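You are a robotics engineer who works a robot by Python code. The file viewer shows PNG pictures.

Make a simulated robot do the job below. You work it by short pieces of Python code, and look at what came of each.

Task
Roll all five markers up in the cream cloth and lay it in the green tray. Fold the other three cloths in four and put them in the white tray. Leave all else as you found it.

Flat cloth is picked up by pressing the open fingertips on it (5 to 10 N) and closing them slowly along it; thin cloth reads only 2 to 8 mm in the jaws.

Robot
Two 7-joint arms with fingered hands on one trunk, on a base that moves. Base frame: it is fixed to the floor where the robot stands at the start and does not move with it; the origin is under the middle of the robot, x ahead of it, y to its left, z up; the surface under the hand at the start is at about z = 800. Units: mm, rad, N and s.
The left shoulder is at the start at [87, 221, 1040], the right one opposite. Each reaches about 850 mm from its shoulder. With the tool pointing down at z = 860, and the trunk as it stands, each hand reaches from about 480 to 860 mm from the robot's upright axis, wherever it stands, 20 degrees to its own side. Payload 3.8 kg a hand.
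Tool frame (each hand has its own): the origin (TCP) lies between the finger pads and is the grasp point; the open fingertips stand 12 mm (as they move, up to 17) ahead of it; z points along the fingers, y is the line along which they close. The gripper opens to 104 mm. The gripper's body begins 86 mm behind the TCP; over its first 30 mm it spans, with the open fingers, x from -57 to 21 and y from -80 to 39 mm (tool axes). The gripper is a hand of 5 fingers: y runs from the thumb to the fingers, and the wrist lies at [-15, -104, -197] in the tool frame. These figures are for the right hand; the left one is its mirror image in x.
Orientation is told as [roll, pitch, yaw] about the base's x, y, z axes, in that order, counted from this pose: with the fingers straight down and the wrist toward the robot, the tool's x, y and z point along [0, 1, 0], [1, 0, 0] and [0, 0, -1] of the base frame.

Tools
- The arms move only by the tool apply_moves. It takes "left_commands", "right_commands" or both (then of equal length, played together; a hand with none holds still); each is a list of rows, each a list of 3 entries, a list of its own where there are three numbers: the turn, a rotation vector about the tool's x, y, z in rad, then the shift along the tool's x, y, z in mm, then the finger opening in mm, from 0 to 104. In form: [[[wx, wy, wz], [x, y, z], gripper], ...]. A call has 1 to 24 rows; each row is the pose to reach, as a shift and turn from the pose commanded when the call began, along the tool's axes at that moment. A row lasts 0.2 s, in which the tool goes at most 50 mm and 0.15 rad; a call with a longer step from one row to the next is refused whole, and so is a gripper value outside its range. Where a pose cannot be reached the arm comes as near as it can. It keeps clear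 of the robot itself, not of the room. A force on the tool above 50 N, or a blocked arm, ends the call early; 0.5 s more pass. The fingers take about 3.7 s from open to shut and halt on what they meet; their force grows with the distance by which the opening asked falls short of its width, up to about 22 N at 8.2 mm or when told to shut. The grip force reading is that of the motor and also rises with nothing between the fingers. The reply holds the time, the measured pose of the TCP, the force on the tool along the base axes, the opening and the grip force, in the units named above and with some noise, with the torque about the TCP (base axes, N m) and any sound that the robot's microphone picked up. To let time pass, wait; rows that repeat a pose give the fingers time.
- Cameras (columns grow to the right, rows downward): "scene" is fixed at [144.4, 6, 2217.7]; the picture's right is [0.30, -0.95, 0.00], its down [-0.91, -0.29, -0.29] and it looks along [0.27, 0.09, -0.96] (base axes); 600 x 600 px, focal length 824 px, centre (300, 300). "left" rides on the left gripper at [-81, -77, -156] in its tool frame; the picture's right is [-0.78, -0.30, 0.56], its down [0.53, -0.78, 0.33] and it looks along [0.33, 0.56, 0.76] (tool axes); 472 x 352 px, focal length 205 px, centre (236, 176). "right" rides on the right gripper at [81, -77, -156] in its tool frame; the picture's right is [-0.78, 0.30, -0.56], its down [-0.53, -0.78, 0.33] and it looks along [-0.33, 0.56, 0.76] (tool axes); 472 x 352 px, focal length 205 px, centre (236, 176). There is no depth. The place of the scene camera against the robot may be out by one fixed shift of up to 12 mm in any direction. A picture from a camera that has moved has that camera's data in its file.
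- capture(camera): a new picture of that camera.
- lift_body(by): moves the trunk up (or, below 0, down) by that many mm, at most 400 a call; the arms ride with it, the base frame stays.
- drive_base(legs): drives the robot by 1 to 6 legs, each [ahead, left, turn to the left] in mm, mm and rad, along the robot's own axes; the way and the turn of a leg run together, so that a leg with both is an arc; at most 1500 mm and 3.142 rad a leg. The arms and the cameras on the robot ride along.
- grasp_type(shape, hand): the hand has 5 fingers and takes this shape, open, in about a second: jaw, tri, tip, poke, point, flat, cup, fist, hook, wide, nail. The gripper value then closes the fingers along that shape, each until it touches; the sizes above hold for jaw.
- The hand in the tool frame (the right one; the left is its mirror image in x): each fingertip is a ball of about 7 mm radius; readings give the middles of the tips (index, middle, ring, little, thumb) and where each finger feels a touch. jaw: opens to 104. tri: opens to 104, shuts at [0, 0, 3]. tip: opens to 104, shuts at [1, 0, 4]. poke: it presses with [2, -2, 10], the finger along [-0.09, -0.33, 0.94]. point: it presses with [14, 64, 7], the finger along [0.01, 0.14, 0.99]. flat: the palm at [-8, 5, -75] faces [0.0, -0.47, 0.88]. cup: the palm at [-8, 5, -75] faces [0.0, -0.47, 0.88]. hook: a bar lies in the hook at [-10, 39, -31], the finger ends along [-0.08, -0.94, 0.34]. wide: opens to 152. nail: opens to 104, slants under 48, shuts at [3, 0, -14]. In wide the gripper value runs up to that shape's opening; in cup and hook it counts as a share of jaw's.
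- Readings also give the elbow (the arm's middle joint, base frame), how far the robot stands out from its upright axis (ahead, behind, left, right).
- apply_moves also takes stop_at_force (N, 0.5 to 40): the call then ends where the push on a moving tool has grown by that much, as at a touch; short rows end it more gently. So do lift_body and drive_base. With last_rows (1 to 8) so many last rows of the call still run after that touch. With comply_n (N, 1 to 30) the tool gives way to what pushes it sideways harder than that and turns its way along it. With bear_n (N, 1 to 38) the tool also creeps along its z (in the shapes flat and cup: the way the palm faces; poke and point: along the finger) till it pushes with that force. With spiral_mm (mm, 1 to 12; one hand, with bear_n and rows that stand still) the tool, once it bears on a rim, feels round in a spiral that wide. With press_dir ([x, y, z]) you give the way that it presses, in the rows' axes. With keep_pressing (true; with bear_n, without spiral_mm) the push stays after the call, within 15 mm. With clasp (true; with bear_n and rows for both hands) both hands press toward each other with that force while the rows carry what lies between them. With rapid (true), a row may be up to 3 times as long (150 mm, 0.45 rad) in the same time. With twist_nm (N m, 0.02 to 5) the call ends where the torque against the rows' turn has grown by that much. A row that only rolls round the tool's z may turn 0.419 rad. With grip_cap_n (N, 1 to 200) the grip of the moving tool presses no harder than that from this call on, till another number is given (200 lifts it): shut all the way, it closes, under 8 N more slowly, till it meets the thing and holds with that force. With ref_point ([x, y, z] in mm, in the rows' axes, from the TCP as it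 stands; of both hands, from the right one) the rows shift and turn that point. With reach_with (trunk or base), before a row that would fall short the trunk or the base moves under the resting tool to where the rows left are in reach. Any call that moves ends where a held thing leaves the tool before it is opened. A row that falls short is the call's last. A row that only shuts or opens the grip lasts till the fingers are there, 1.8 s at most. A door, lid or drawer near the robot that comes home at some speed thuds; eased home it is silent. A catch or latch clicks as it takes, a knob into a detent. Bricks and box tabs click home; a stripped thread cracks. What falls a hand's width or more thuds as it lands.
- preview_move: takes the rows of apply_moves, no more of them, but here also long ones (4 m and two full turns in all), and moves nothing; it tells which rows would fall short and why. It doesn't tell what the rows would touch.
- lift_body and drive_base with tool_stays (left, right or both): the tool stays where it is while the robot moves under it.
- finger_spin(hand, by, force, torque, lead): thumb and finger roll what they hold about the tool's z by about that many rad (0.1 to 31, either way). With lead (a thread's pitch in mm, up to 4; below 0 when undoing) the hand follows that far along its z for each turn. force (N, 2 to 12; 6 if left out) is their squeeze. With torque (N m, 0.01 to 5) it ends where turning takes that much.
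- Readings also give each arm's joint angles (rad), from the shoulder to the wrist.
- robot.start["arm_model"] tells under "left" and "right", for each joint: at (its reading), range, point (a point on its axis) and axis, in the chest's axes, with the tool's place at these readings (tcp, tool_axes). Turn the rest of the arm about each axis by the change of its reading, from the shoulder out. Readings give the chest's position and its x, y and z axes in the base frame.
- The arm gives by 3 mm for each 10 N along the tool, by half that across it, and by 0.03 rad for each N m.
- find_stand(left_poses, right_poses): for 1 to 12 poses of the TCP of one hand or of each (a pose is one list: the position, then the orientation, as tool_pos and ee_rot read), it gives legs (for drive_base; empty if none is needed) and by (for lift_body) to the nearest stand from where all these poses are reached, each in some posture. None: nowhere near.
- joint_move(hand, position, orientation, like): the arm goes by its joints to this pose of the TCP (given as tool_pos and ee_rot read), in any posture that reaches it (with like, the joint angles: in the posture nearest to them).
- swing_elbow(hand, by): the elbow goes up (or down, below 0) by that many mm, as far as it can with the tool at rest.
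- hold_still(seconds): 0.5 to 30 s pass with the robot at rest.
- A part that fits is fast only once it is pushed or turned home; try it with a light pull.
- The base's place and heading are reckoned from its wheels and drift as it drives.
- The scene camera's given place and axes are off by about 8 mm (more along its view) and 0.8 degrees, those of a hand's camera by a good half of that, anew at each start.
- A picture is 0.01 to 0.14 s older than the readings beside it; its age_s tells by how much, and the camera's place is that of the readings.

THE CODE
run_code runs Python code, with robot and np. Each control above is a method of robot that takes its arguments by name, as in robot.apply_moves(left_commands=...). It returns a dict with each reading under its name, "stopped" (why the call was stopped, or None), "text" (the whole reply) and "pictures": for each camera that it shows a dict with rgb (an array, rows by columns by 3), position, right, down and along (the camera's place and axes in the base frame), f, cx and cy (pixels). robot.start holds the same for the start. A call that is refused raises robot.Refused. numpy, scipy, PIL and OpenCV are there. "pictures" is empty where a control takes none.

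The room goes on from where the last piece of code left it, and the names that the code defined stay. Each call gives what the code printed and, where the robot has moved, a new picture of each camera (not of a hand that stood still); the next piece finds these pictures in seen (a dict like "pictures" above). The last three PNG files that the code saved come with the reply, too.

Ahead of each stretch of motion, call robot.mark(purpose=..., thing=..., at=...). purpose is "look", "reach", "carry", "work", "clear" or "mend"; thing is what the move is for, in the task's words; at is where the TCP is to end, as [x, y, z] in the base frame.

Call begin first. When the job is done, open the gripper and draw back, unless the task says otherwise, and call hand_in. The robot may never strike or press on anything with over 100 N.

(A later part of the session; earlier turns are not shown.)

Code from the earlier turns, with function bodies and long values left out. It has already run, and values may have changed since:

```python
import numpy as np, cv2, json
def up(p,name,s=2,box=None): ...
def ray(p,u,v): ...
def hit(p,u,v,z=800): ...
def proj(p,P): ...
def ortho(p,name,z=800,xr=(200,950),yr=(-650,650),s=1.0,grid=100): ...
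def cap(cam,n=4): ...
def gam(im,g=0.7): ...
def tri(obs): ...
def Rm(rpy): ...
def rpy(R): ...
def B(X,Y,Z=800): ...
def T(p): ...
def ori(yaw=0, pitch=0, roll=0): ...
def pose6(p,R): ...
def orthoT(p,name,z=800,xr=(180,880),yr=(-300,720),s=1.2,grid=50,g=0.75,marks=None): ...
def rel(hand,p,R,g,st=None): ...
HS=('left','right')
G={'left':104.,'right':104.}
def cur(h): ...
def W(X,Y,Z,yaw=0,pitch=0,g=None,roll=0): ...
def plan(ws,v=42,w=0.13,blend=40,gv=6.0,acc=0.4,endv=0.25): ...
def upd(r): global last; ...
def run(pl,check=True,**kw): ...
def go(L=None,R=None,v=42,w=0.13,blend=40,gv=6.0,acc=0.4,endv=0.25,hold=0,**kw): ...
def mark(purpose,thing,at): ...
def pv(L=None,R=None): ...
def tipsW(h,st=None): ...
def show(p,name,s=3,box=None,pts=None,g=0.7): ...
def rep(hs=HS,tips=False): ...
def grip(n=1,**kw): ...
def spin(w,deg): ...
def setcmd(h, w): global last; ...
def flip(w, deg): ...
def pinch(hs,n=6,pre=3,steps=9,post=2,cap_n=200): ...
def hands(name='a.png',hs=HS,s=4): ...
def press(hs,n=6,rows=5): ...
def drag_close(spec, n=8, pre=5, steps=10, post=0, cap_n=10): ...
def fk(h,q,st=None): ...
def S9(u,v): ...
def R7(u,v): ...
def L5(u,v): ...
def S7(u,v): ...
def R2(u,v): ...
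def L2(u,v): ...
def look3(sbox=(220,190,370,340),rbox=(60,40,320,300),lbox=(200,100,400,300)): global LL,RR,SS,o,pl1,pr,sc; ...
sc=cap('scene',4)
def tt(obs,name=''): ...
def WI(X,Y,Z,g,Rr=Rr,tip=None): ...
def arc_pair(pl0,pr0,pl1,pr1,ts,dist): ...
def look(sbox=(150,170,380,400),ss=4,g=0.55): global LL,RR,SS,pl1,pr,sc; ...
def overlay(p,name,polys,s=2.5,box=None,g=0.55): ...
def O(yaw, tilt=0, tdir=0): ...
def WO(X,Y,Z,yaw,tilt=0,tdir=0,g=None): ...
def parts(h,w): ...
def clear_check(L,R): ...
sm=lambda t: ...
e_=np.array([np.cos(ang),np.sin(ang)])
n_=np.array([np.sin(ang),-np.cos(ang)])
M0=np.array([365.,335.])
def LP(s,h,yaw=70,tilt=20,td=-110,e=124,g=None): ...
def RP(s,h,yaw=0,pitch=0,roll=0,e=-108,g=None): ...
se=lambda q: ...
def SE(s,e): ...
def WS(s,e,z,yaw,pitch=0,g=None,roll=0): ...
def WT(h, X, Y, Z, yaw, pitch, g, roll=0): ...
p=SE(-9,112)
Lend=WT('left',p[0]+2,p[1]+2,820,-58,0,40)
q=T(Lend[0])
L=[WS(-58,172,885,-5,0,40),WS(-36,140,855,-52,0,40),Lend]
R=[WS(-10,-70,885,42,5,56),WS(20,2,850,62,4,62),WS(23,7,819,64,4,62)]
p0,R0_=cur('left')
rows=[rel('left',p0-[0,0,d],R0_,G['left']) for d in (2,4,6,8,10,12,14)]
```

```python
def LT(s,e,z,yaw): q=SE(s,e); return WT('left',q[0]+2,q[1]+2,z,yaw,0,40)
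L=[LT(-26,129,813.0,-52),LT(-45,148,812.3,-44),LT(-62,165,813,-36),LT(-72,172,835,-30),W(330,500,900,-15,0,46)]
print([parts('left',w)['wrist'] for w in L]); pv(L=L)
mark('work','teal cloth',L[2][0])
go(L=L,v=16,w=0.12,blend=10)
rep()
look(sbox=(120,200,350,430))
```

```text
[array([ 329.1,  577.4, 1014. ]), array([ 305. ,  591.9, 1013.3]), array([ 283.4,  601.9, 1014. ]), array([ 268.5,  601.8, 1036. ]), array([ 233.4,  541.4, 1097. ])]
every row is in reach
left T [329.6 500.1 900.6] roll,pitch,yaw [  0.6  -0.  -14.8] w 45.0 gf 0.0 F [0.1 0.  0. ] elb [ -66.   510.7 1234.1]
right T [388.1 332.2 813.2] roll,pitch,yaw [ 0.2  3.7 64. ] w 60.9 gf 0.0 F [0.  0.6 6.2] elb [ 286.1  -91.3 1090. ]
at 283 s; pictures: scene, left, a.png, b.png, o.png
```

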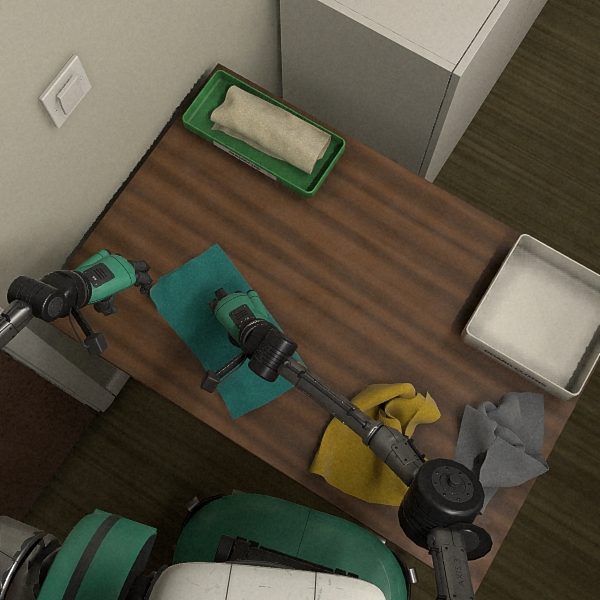

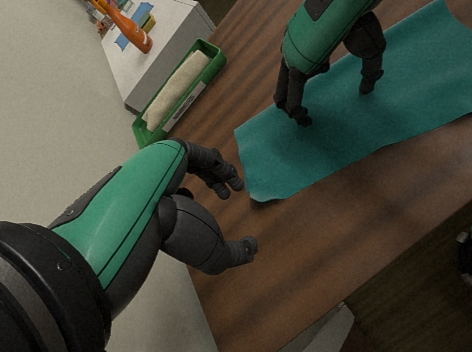

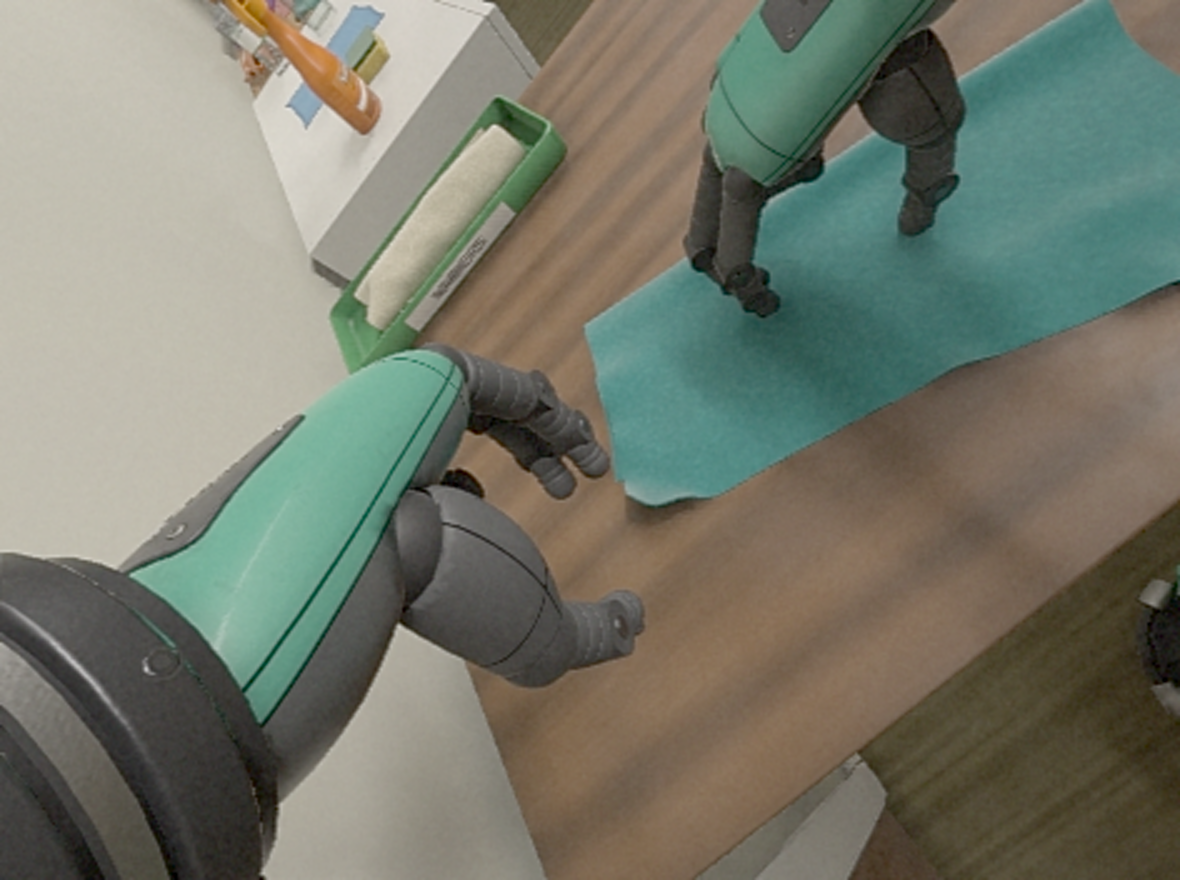

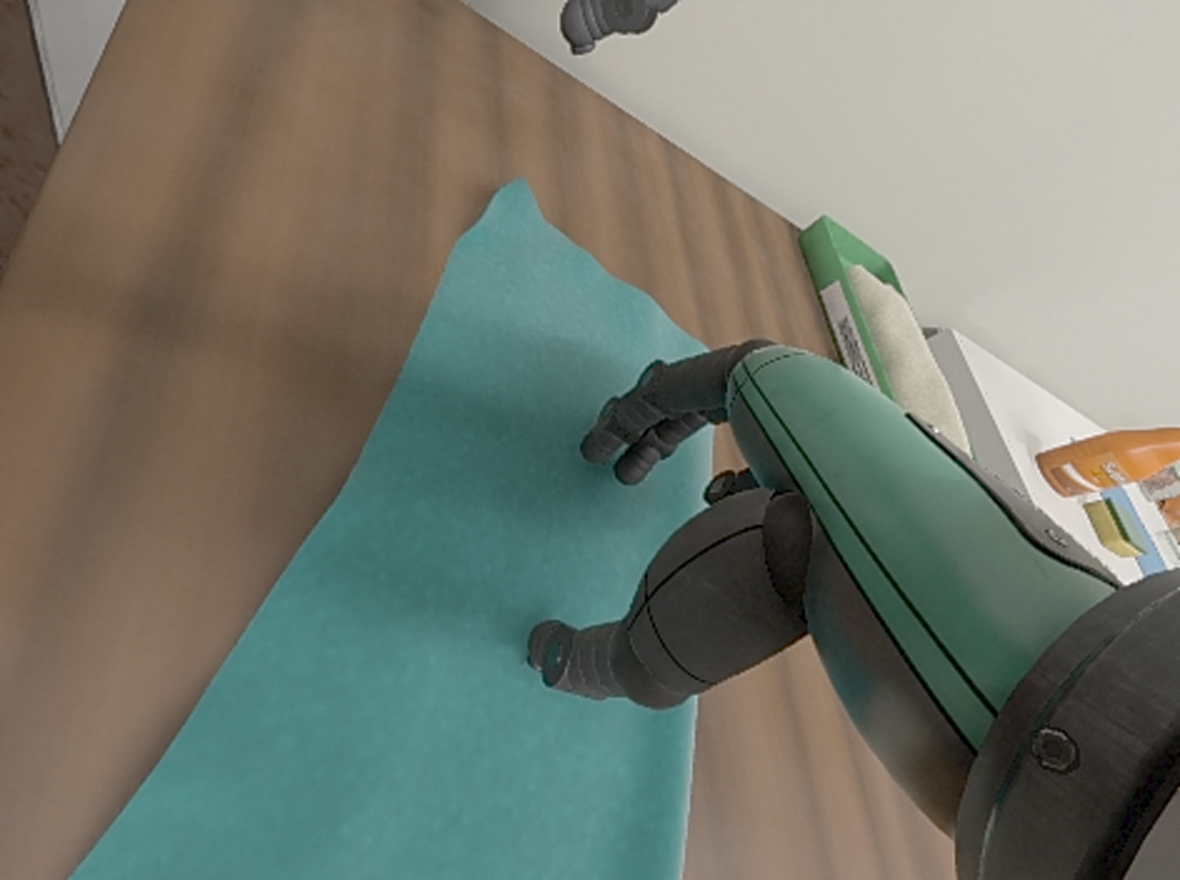

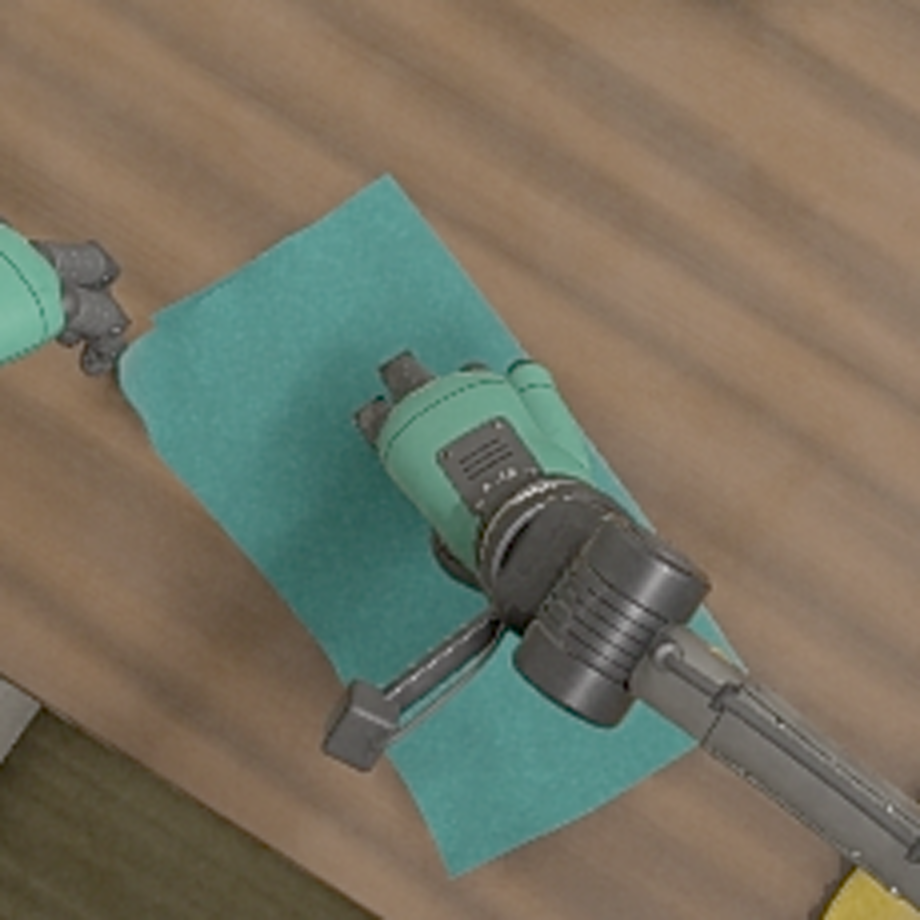

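```python
P={}
for nm,(u,v) in dict(foldL=(387,175),B=(153,318),A=(115,365),D=(453,877),endR=(697,745),endL=(270,252),endR2=(580,815)).items():
    q=T(hit(*SS(u,v),806)); P[nm]=q; print('scene',nm,q,se(q))
tp=tipsW('right'); print([se(T(t)) for t in tp[[0,1,4]]])
show(sc,'o.png',4,(120,200,350,430),tp[[0,1,4]],g=0.55)
```

```text
scene foldL [507.1 451.7 806. ] (79.5, 165.8)
scene B [394.1 503.  806. ] (-44.6, 164.6)
scene A [366.9 504.8 806. ] (-70.0, 154.7)
scene D [255.3 250.  806. ] (-63.5, -123.4)
scene endR [359.2 191.8 806. ] (55.2, -132.3)
scene endL [448.1 476.  806. ] (15.7, 162.9)
scene endR2 [306.6 218.3 806. ] (-3.6, -130.5)
[(13.6, 45.0), (31.4, 45.7), (21.0, -31.1)]
at 283 s; pictures: o.png
```

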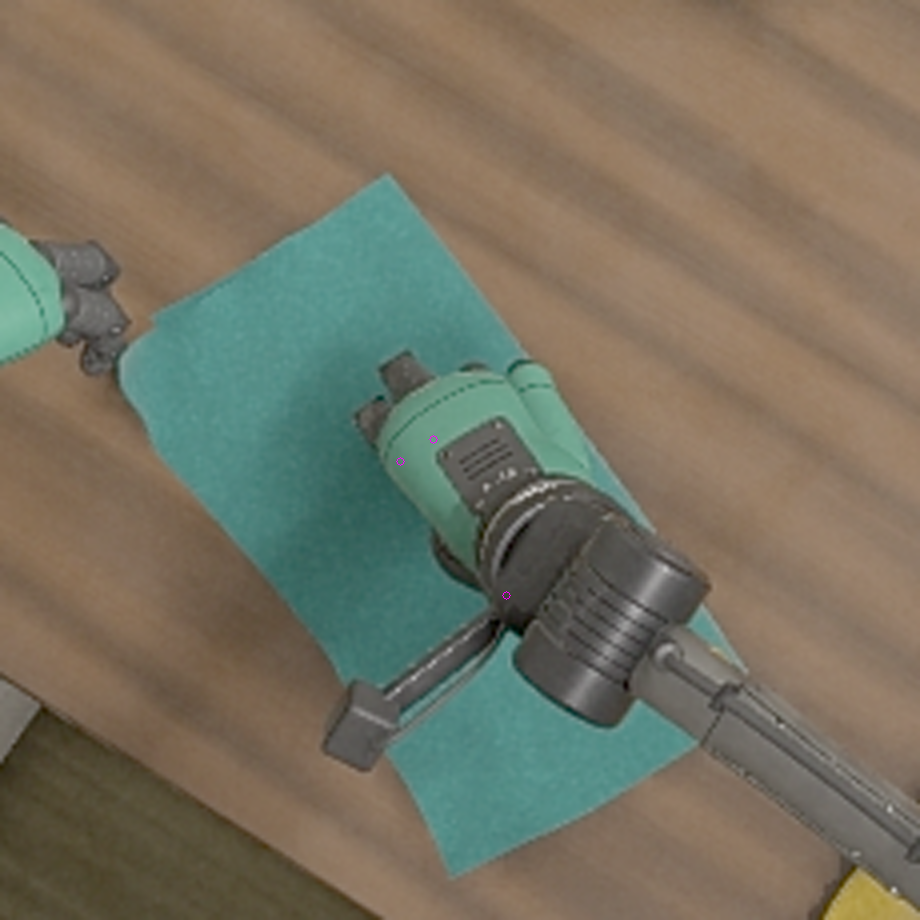

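```python
mark('reach','teal cloth',cur('right')[0])
drag_close({'right':(0,4)},n=8,pre=1,steps=16,post=3,cap_n=14)
rep(('right',),True)
look(sbox=(120,200,350,430))
```

```text
right T [390.6 335.4 810. ] roll,pitch,yaw [ 0.2  4.1 63.9] w 7.2 gf 14.4 F [ 0.  -1.2  7.5] elb [ 282.4  -86.  1089. ]
  tips [[8.0, 6.7, 3.1], [-9.3, 8.9, 2.8], [-25.5, -4.8, -65.0], [-37.3, -5.3, -69.6], [1.3, -6.0, 1.1]] []
at 290 s; pictures: scene, right, a.png, b.png, o.png
```

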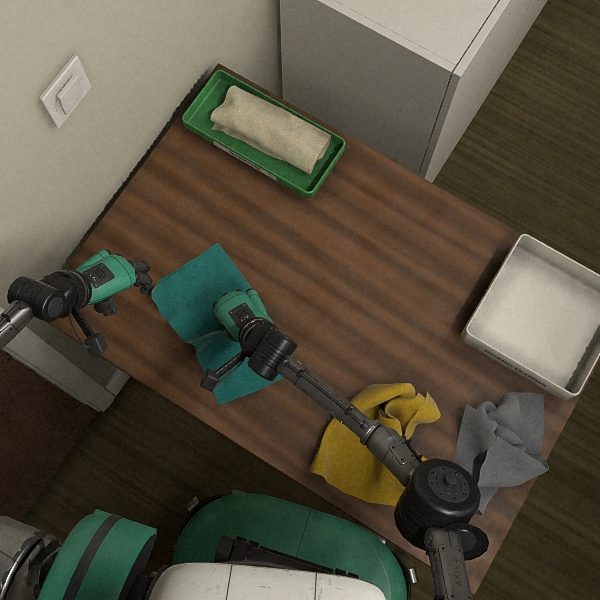

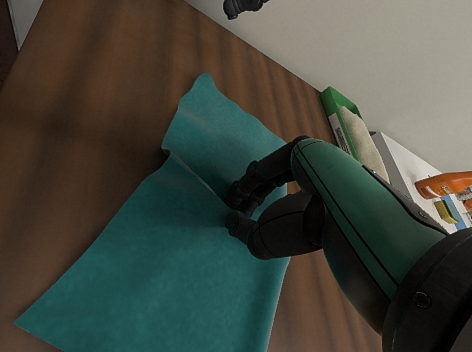

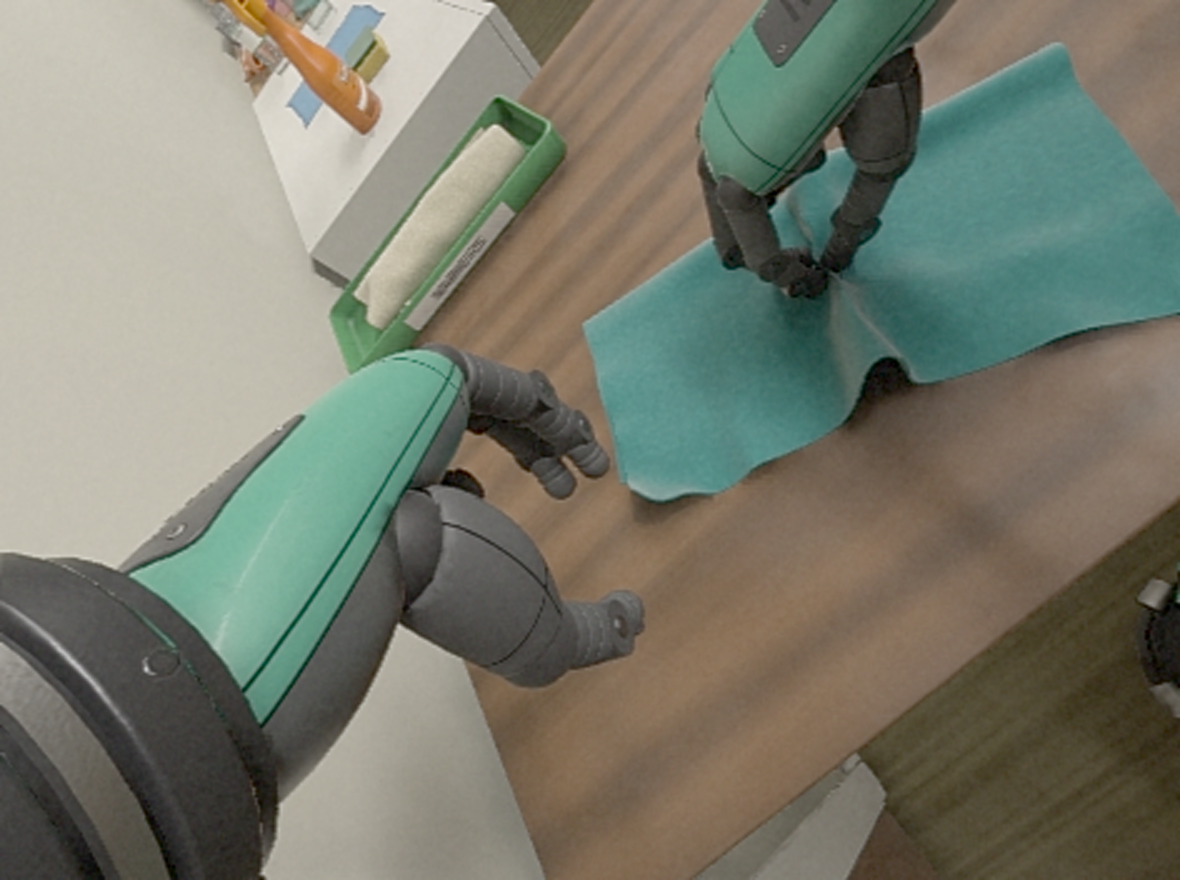

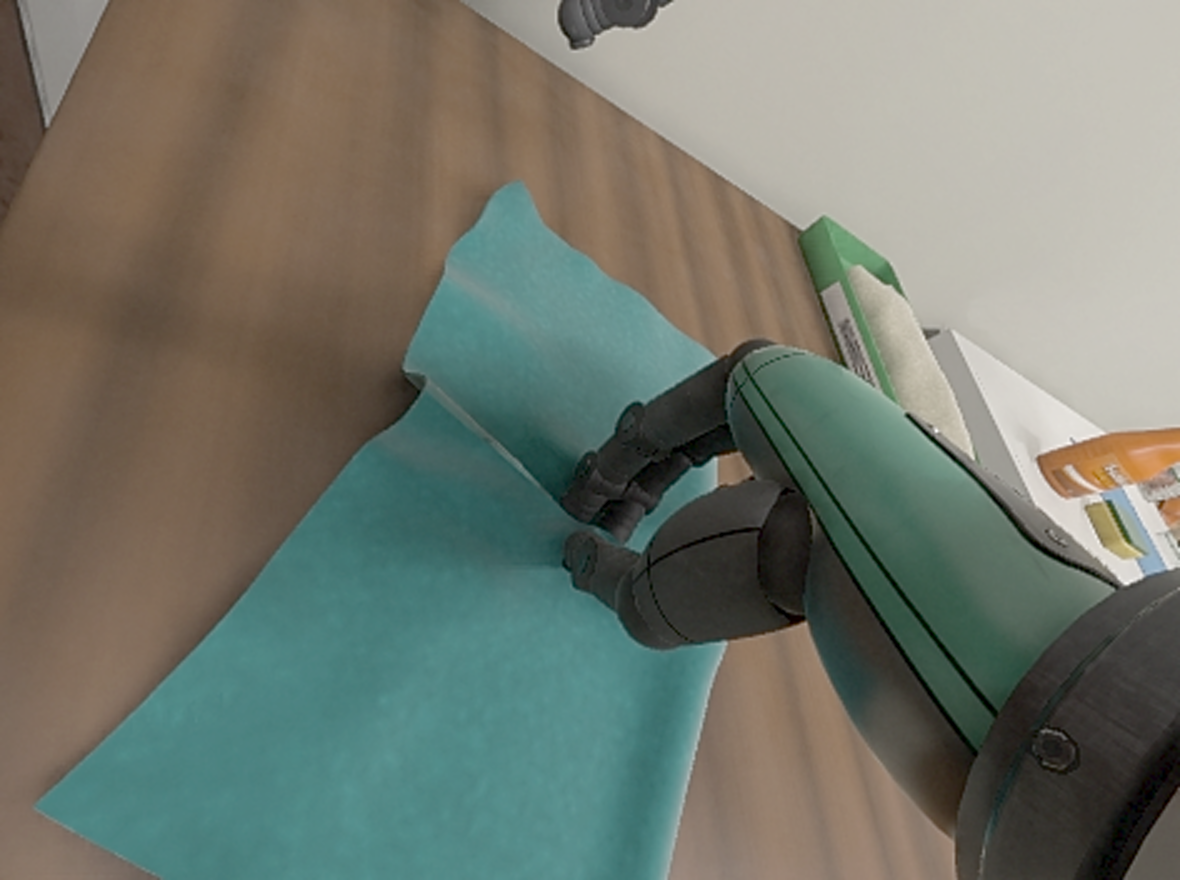

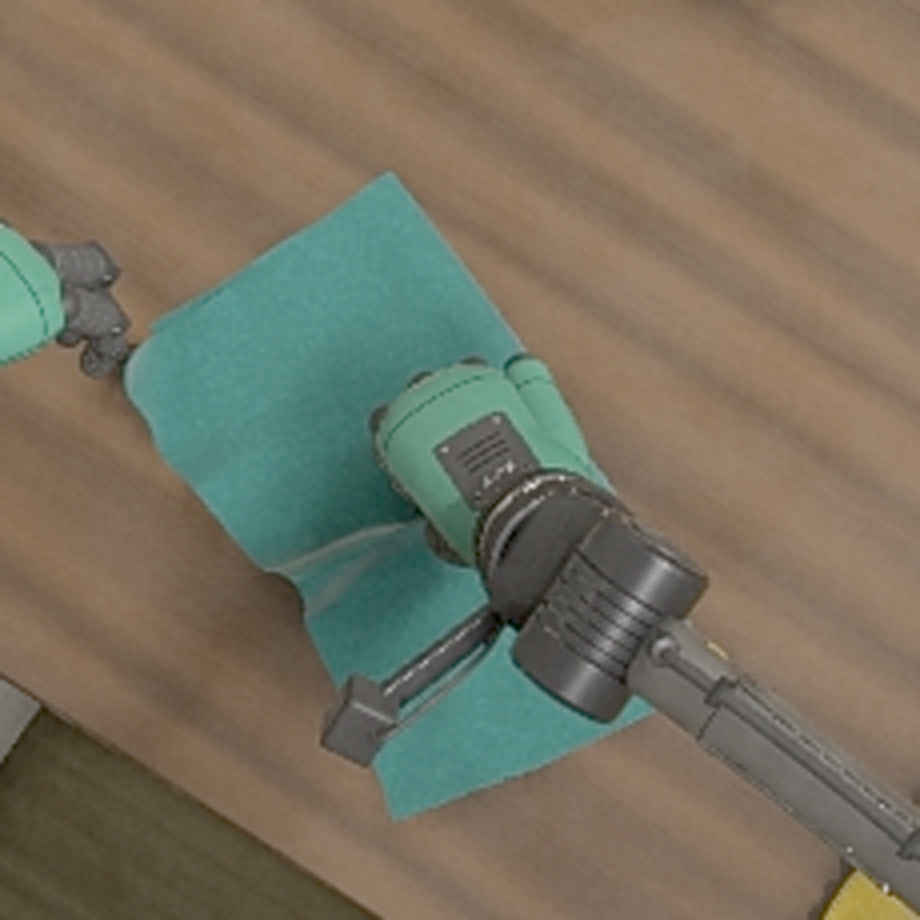

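```python
q=T(cur('right')[0])
R=[W(q[0],q[1],880,64,4)]
mark('work','teal cloth',R[-1][0])
go(R=R,v=14)
rep(('right',),True)
look(sbox=(120,200,350,430))
```

```text
right T [390.7 335.2 876.6] roll,pitch,yaw [-0.4  3.6 63.9] w 6.6 gf 14.2 F [-0.1 -0.5  0.5] elb [ 310.5  -98.5 1120.1]
  tips [[8.0, 6.7, 3.1], [-9.5, 7.4, 1.8], [-25.5, -4.8, -65.0], [-37.3, -5.3, -69.6], [0.9, -5.4, 0.9]] []
at 291 s; pictures: scene, right, a.png, b.png, o.png
```

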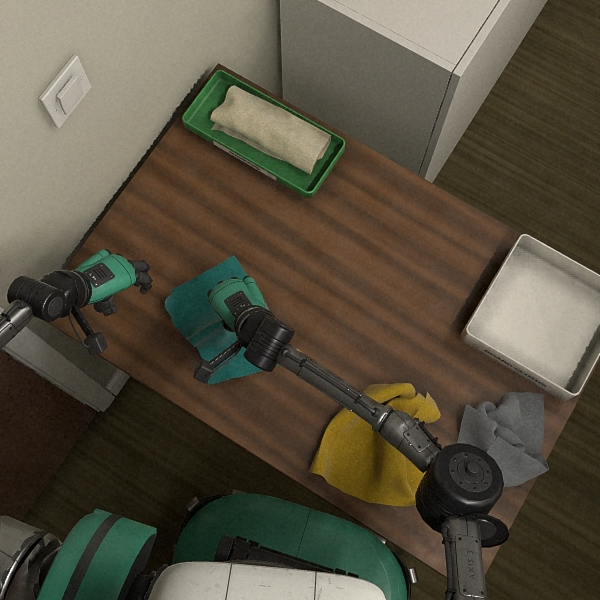

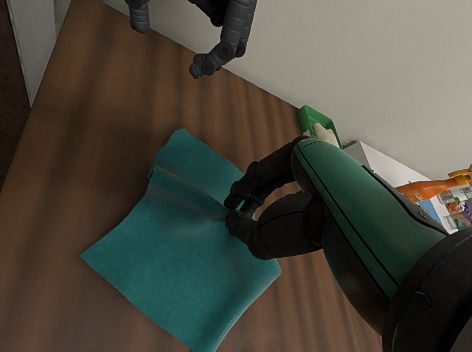

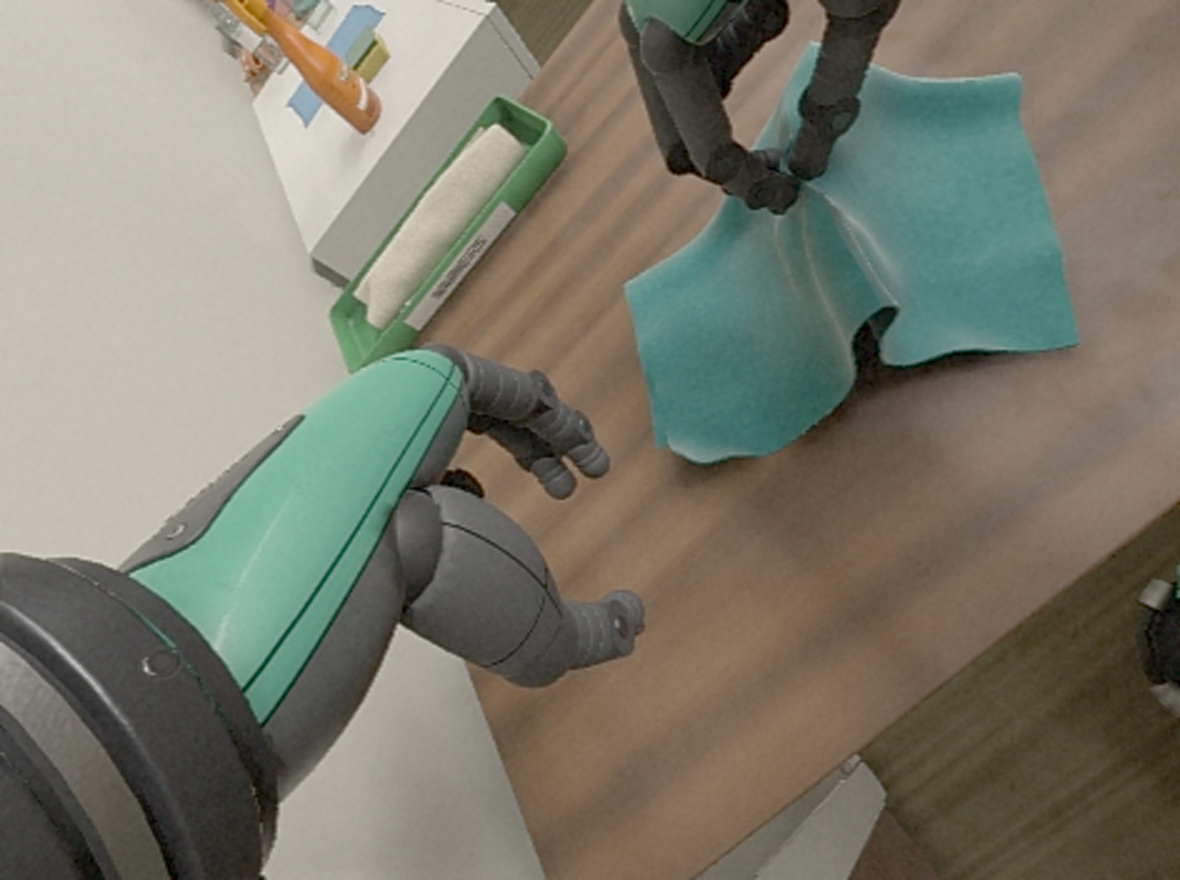

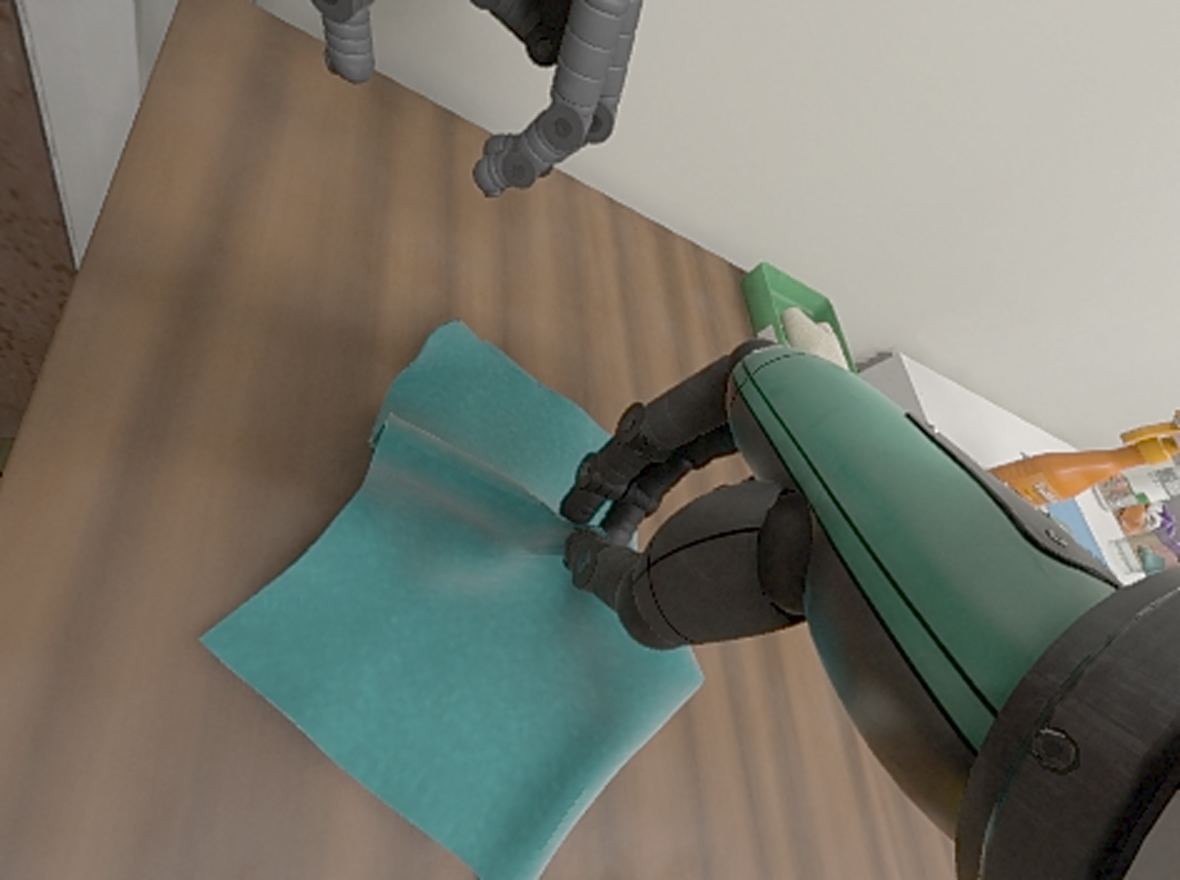

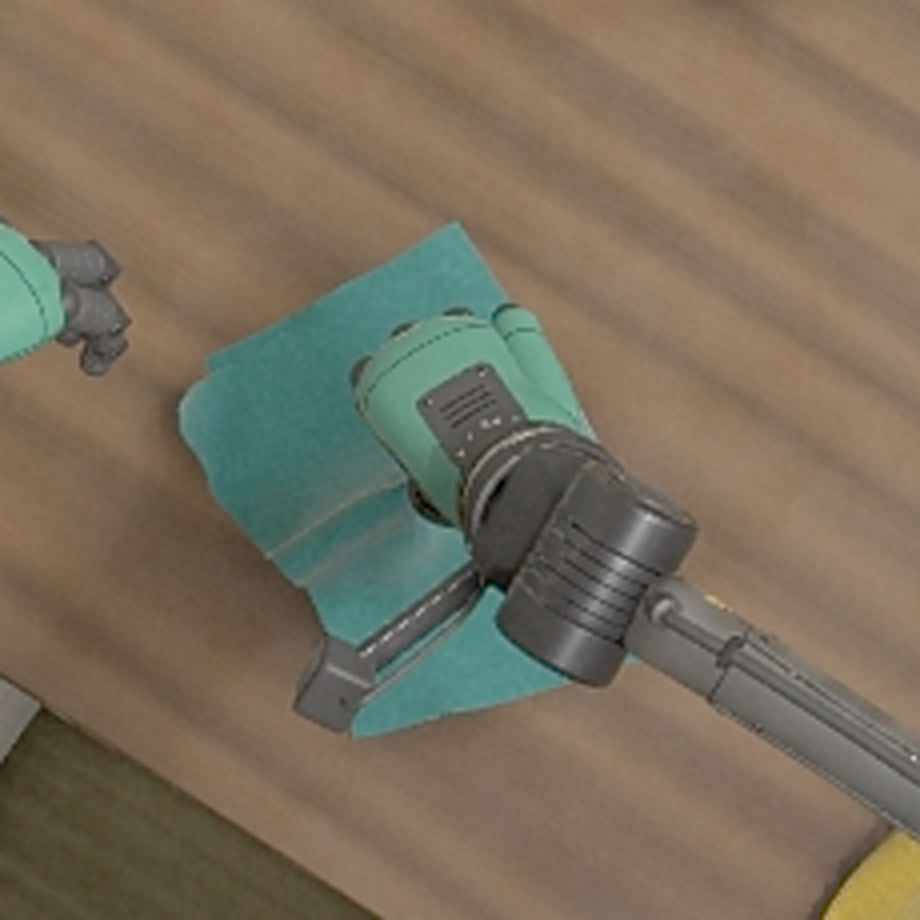

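```python
R=[W(q[0]+4,q[1],935,64,4)]
mark('work','teal cloth',R[-1][0])
go(R=R,v=14)
rep(('right',),True)
look(sbox=(120,200,350,430))
```

```text
right T [394.6 334.5 934.4] roll,pitch,yaw [ 0.   3.8 63.8] w 6.6 gf 14.2 F [-0.  -0.3  0.1] elb [ 327.8 -105.4 1147.1]
  tips [[8.0, 6.7, 3.1], [-9.5, 7.4, 1.8], [-25.5, -4.8, -65.0], [-37.3, -5.3, -69.6], [0.9, -5.4, 0.9]] []
at 295 s; pictures: scene, right, a.png, b.png, o.png
```

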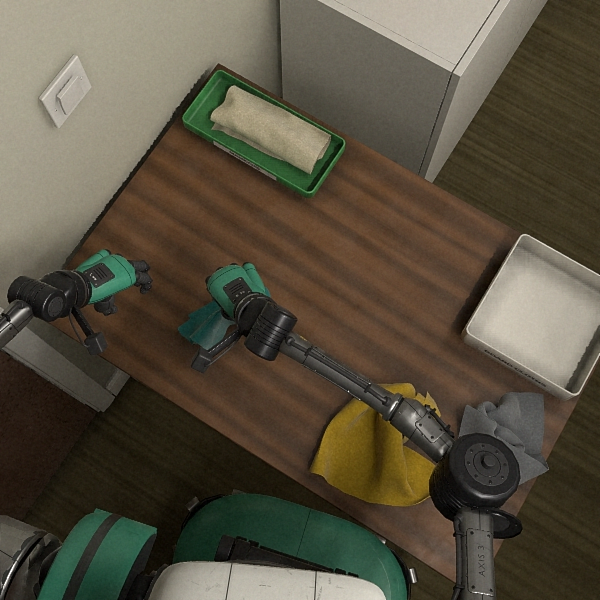

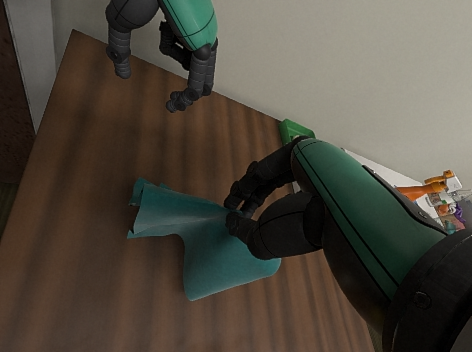

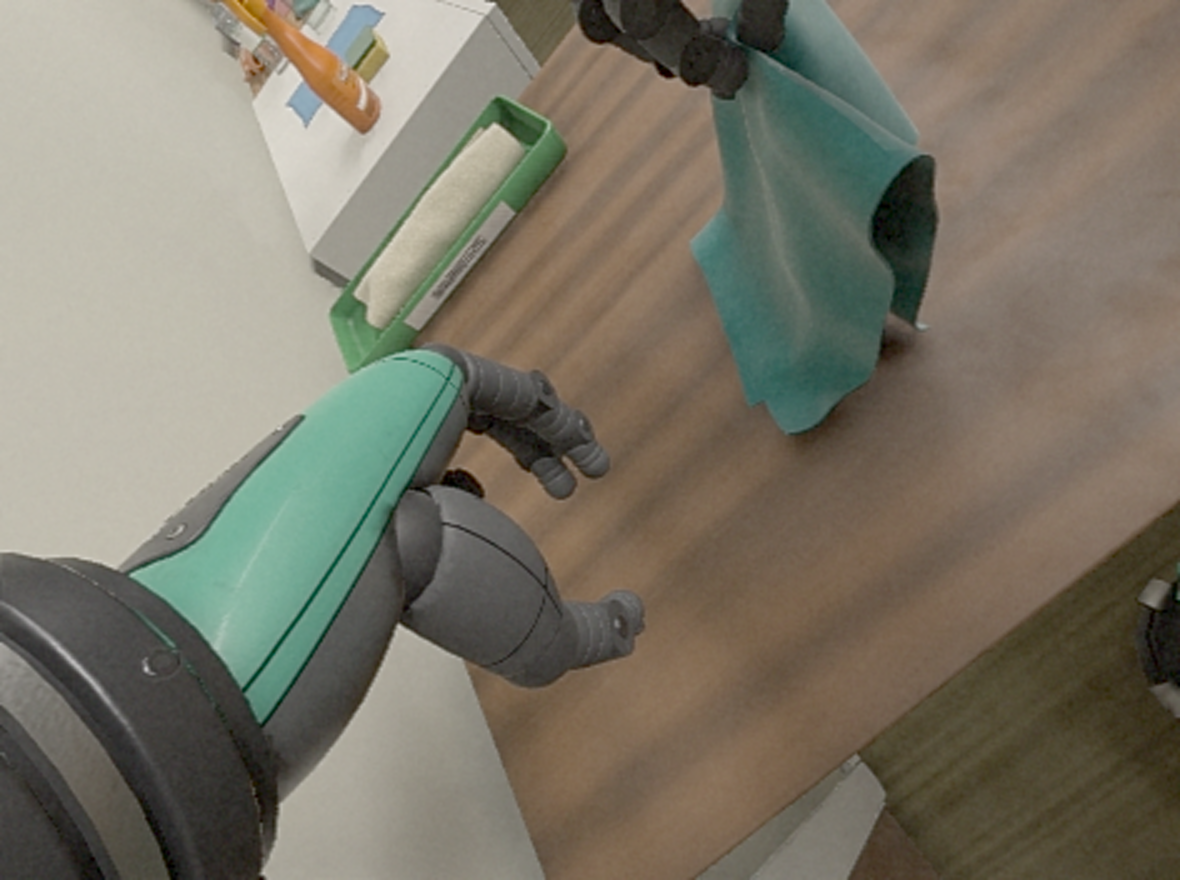

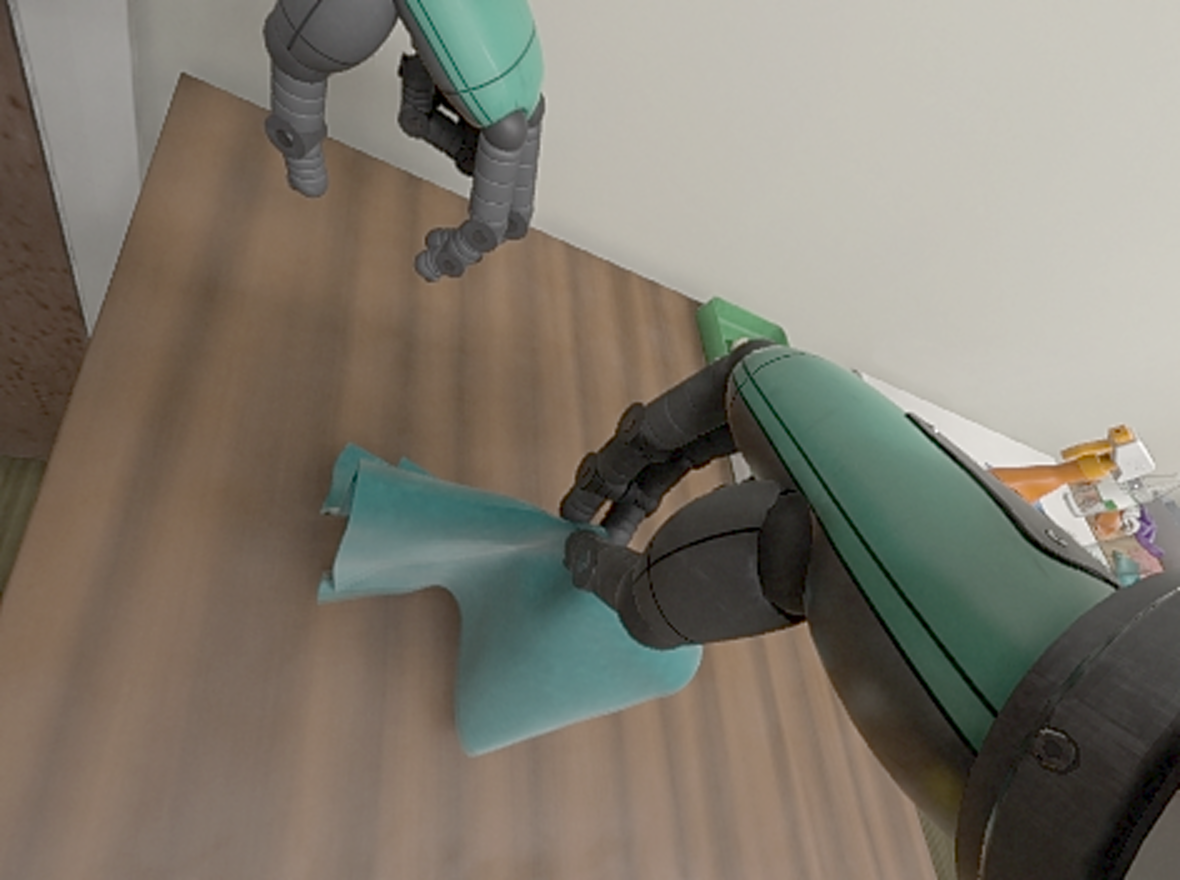

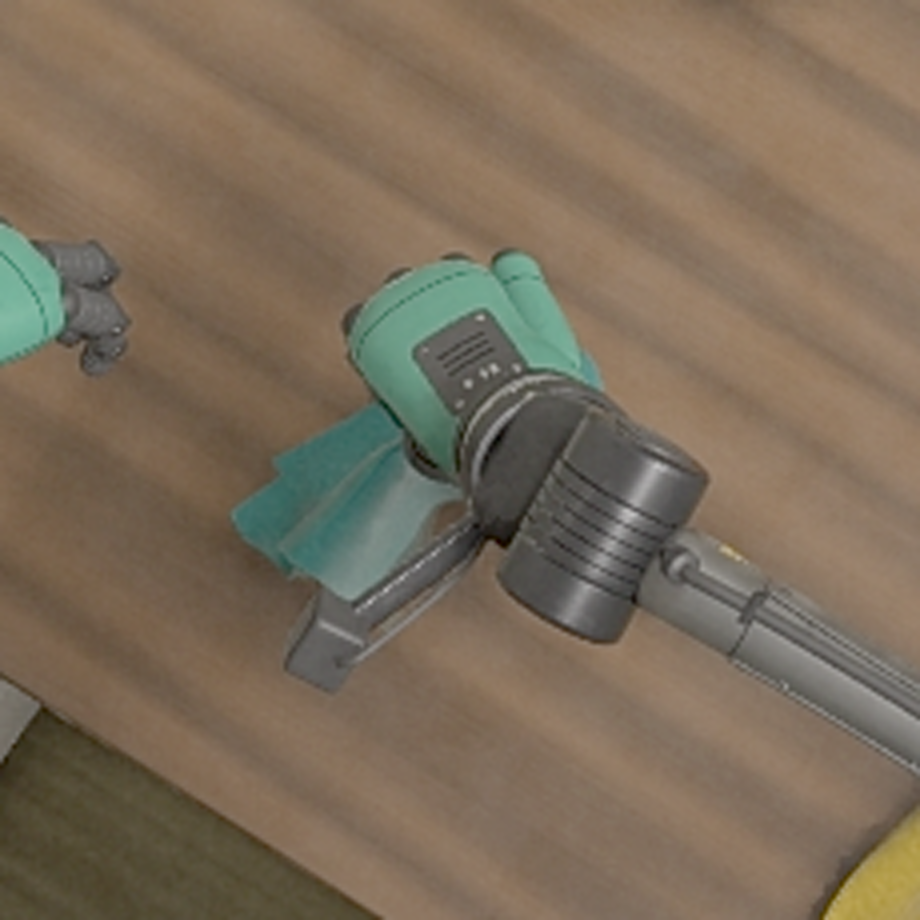

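```python
R=[W(405,328,975,62,4),W(470,260,1000,45,6)]
mark('carry','teal cloth',R[-1][0])
go(R=R,v=18,w=0.07,blend=25)
rep(('right',),True)
```

```text
right T [ 470.6  260.8 1000. ] roll,pitch,yaw [ 0.4  6.1 45.5] w 6.6 gf 14.1 F [-0.2 -0.1  0.5] elb [ 352.9 -165.9 1168. ]
  tips [[8.0, 6.7, 3.1], [-9.5, 7.4, 1.8], [-25.5, -4.8, -65.0], [-37.3, -5.3, -69.6], [-0.1, -4.4, 1.3]] []
at 297 s; pictures: scene, right
```

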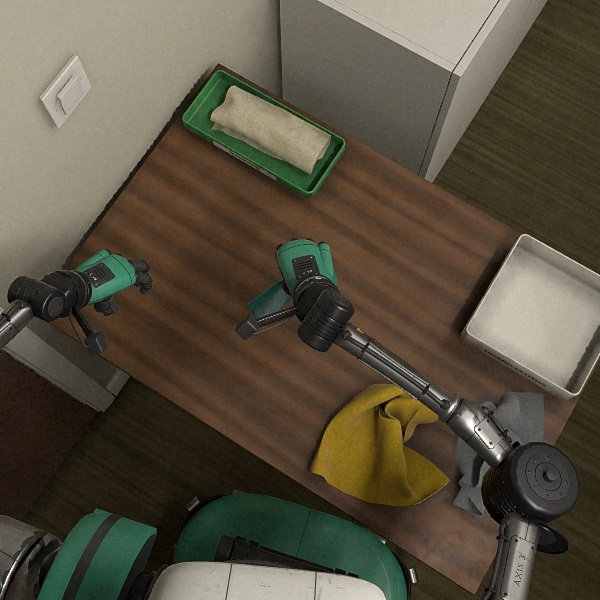

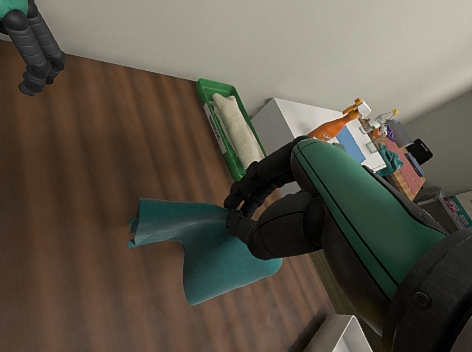

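```python
look(sbox=(200,200,600,420),ss=3)
```

```text
at 298 s; pictures: a.png, b.png, o.png
```

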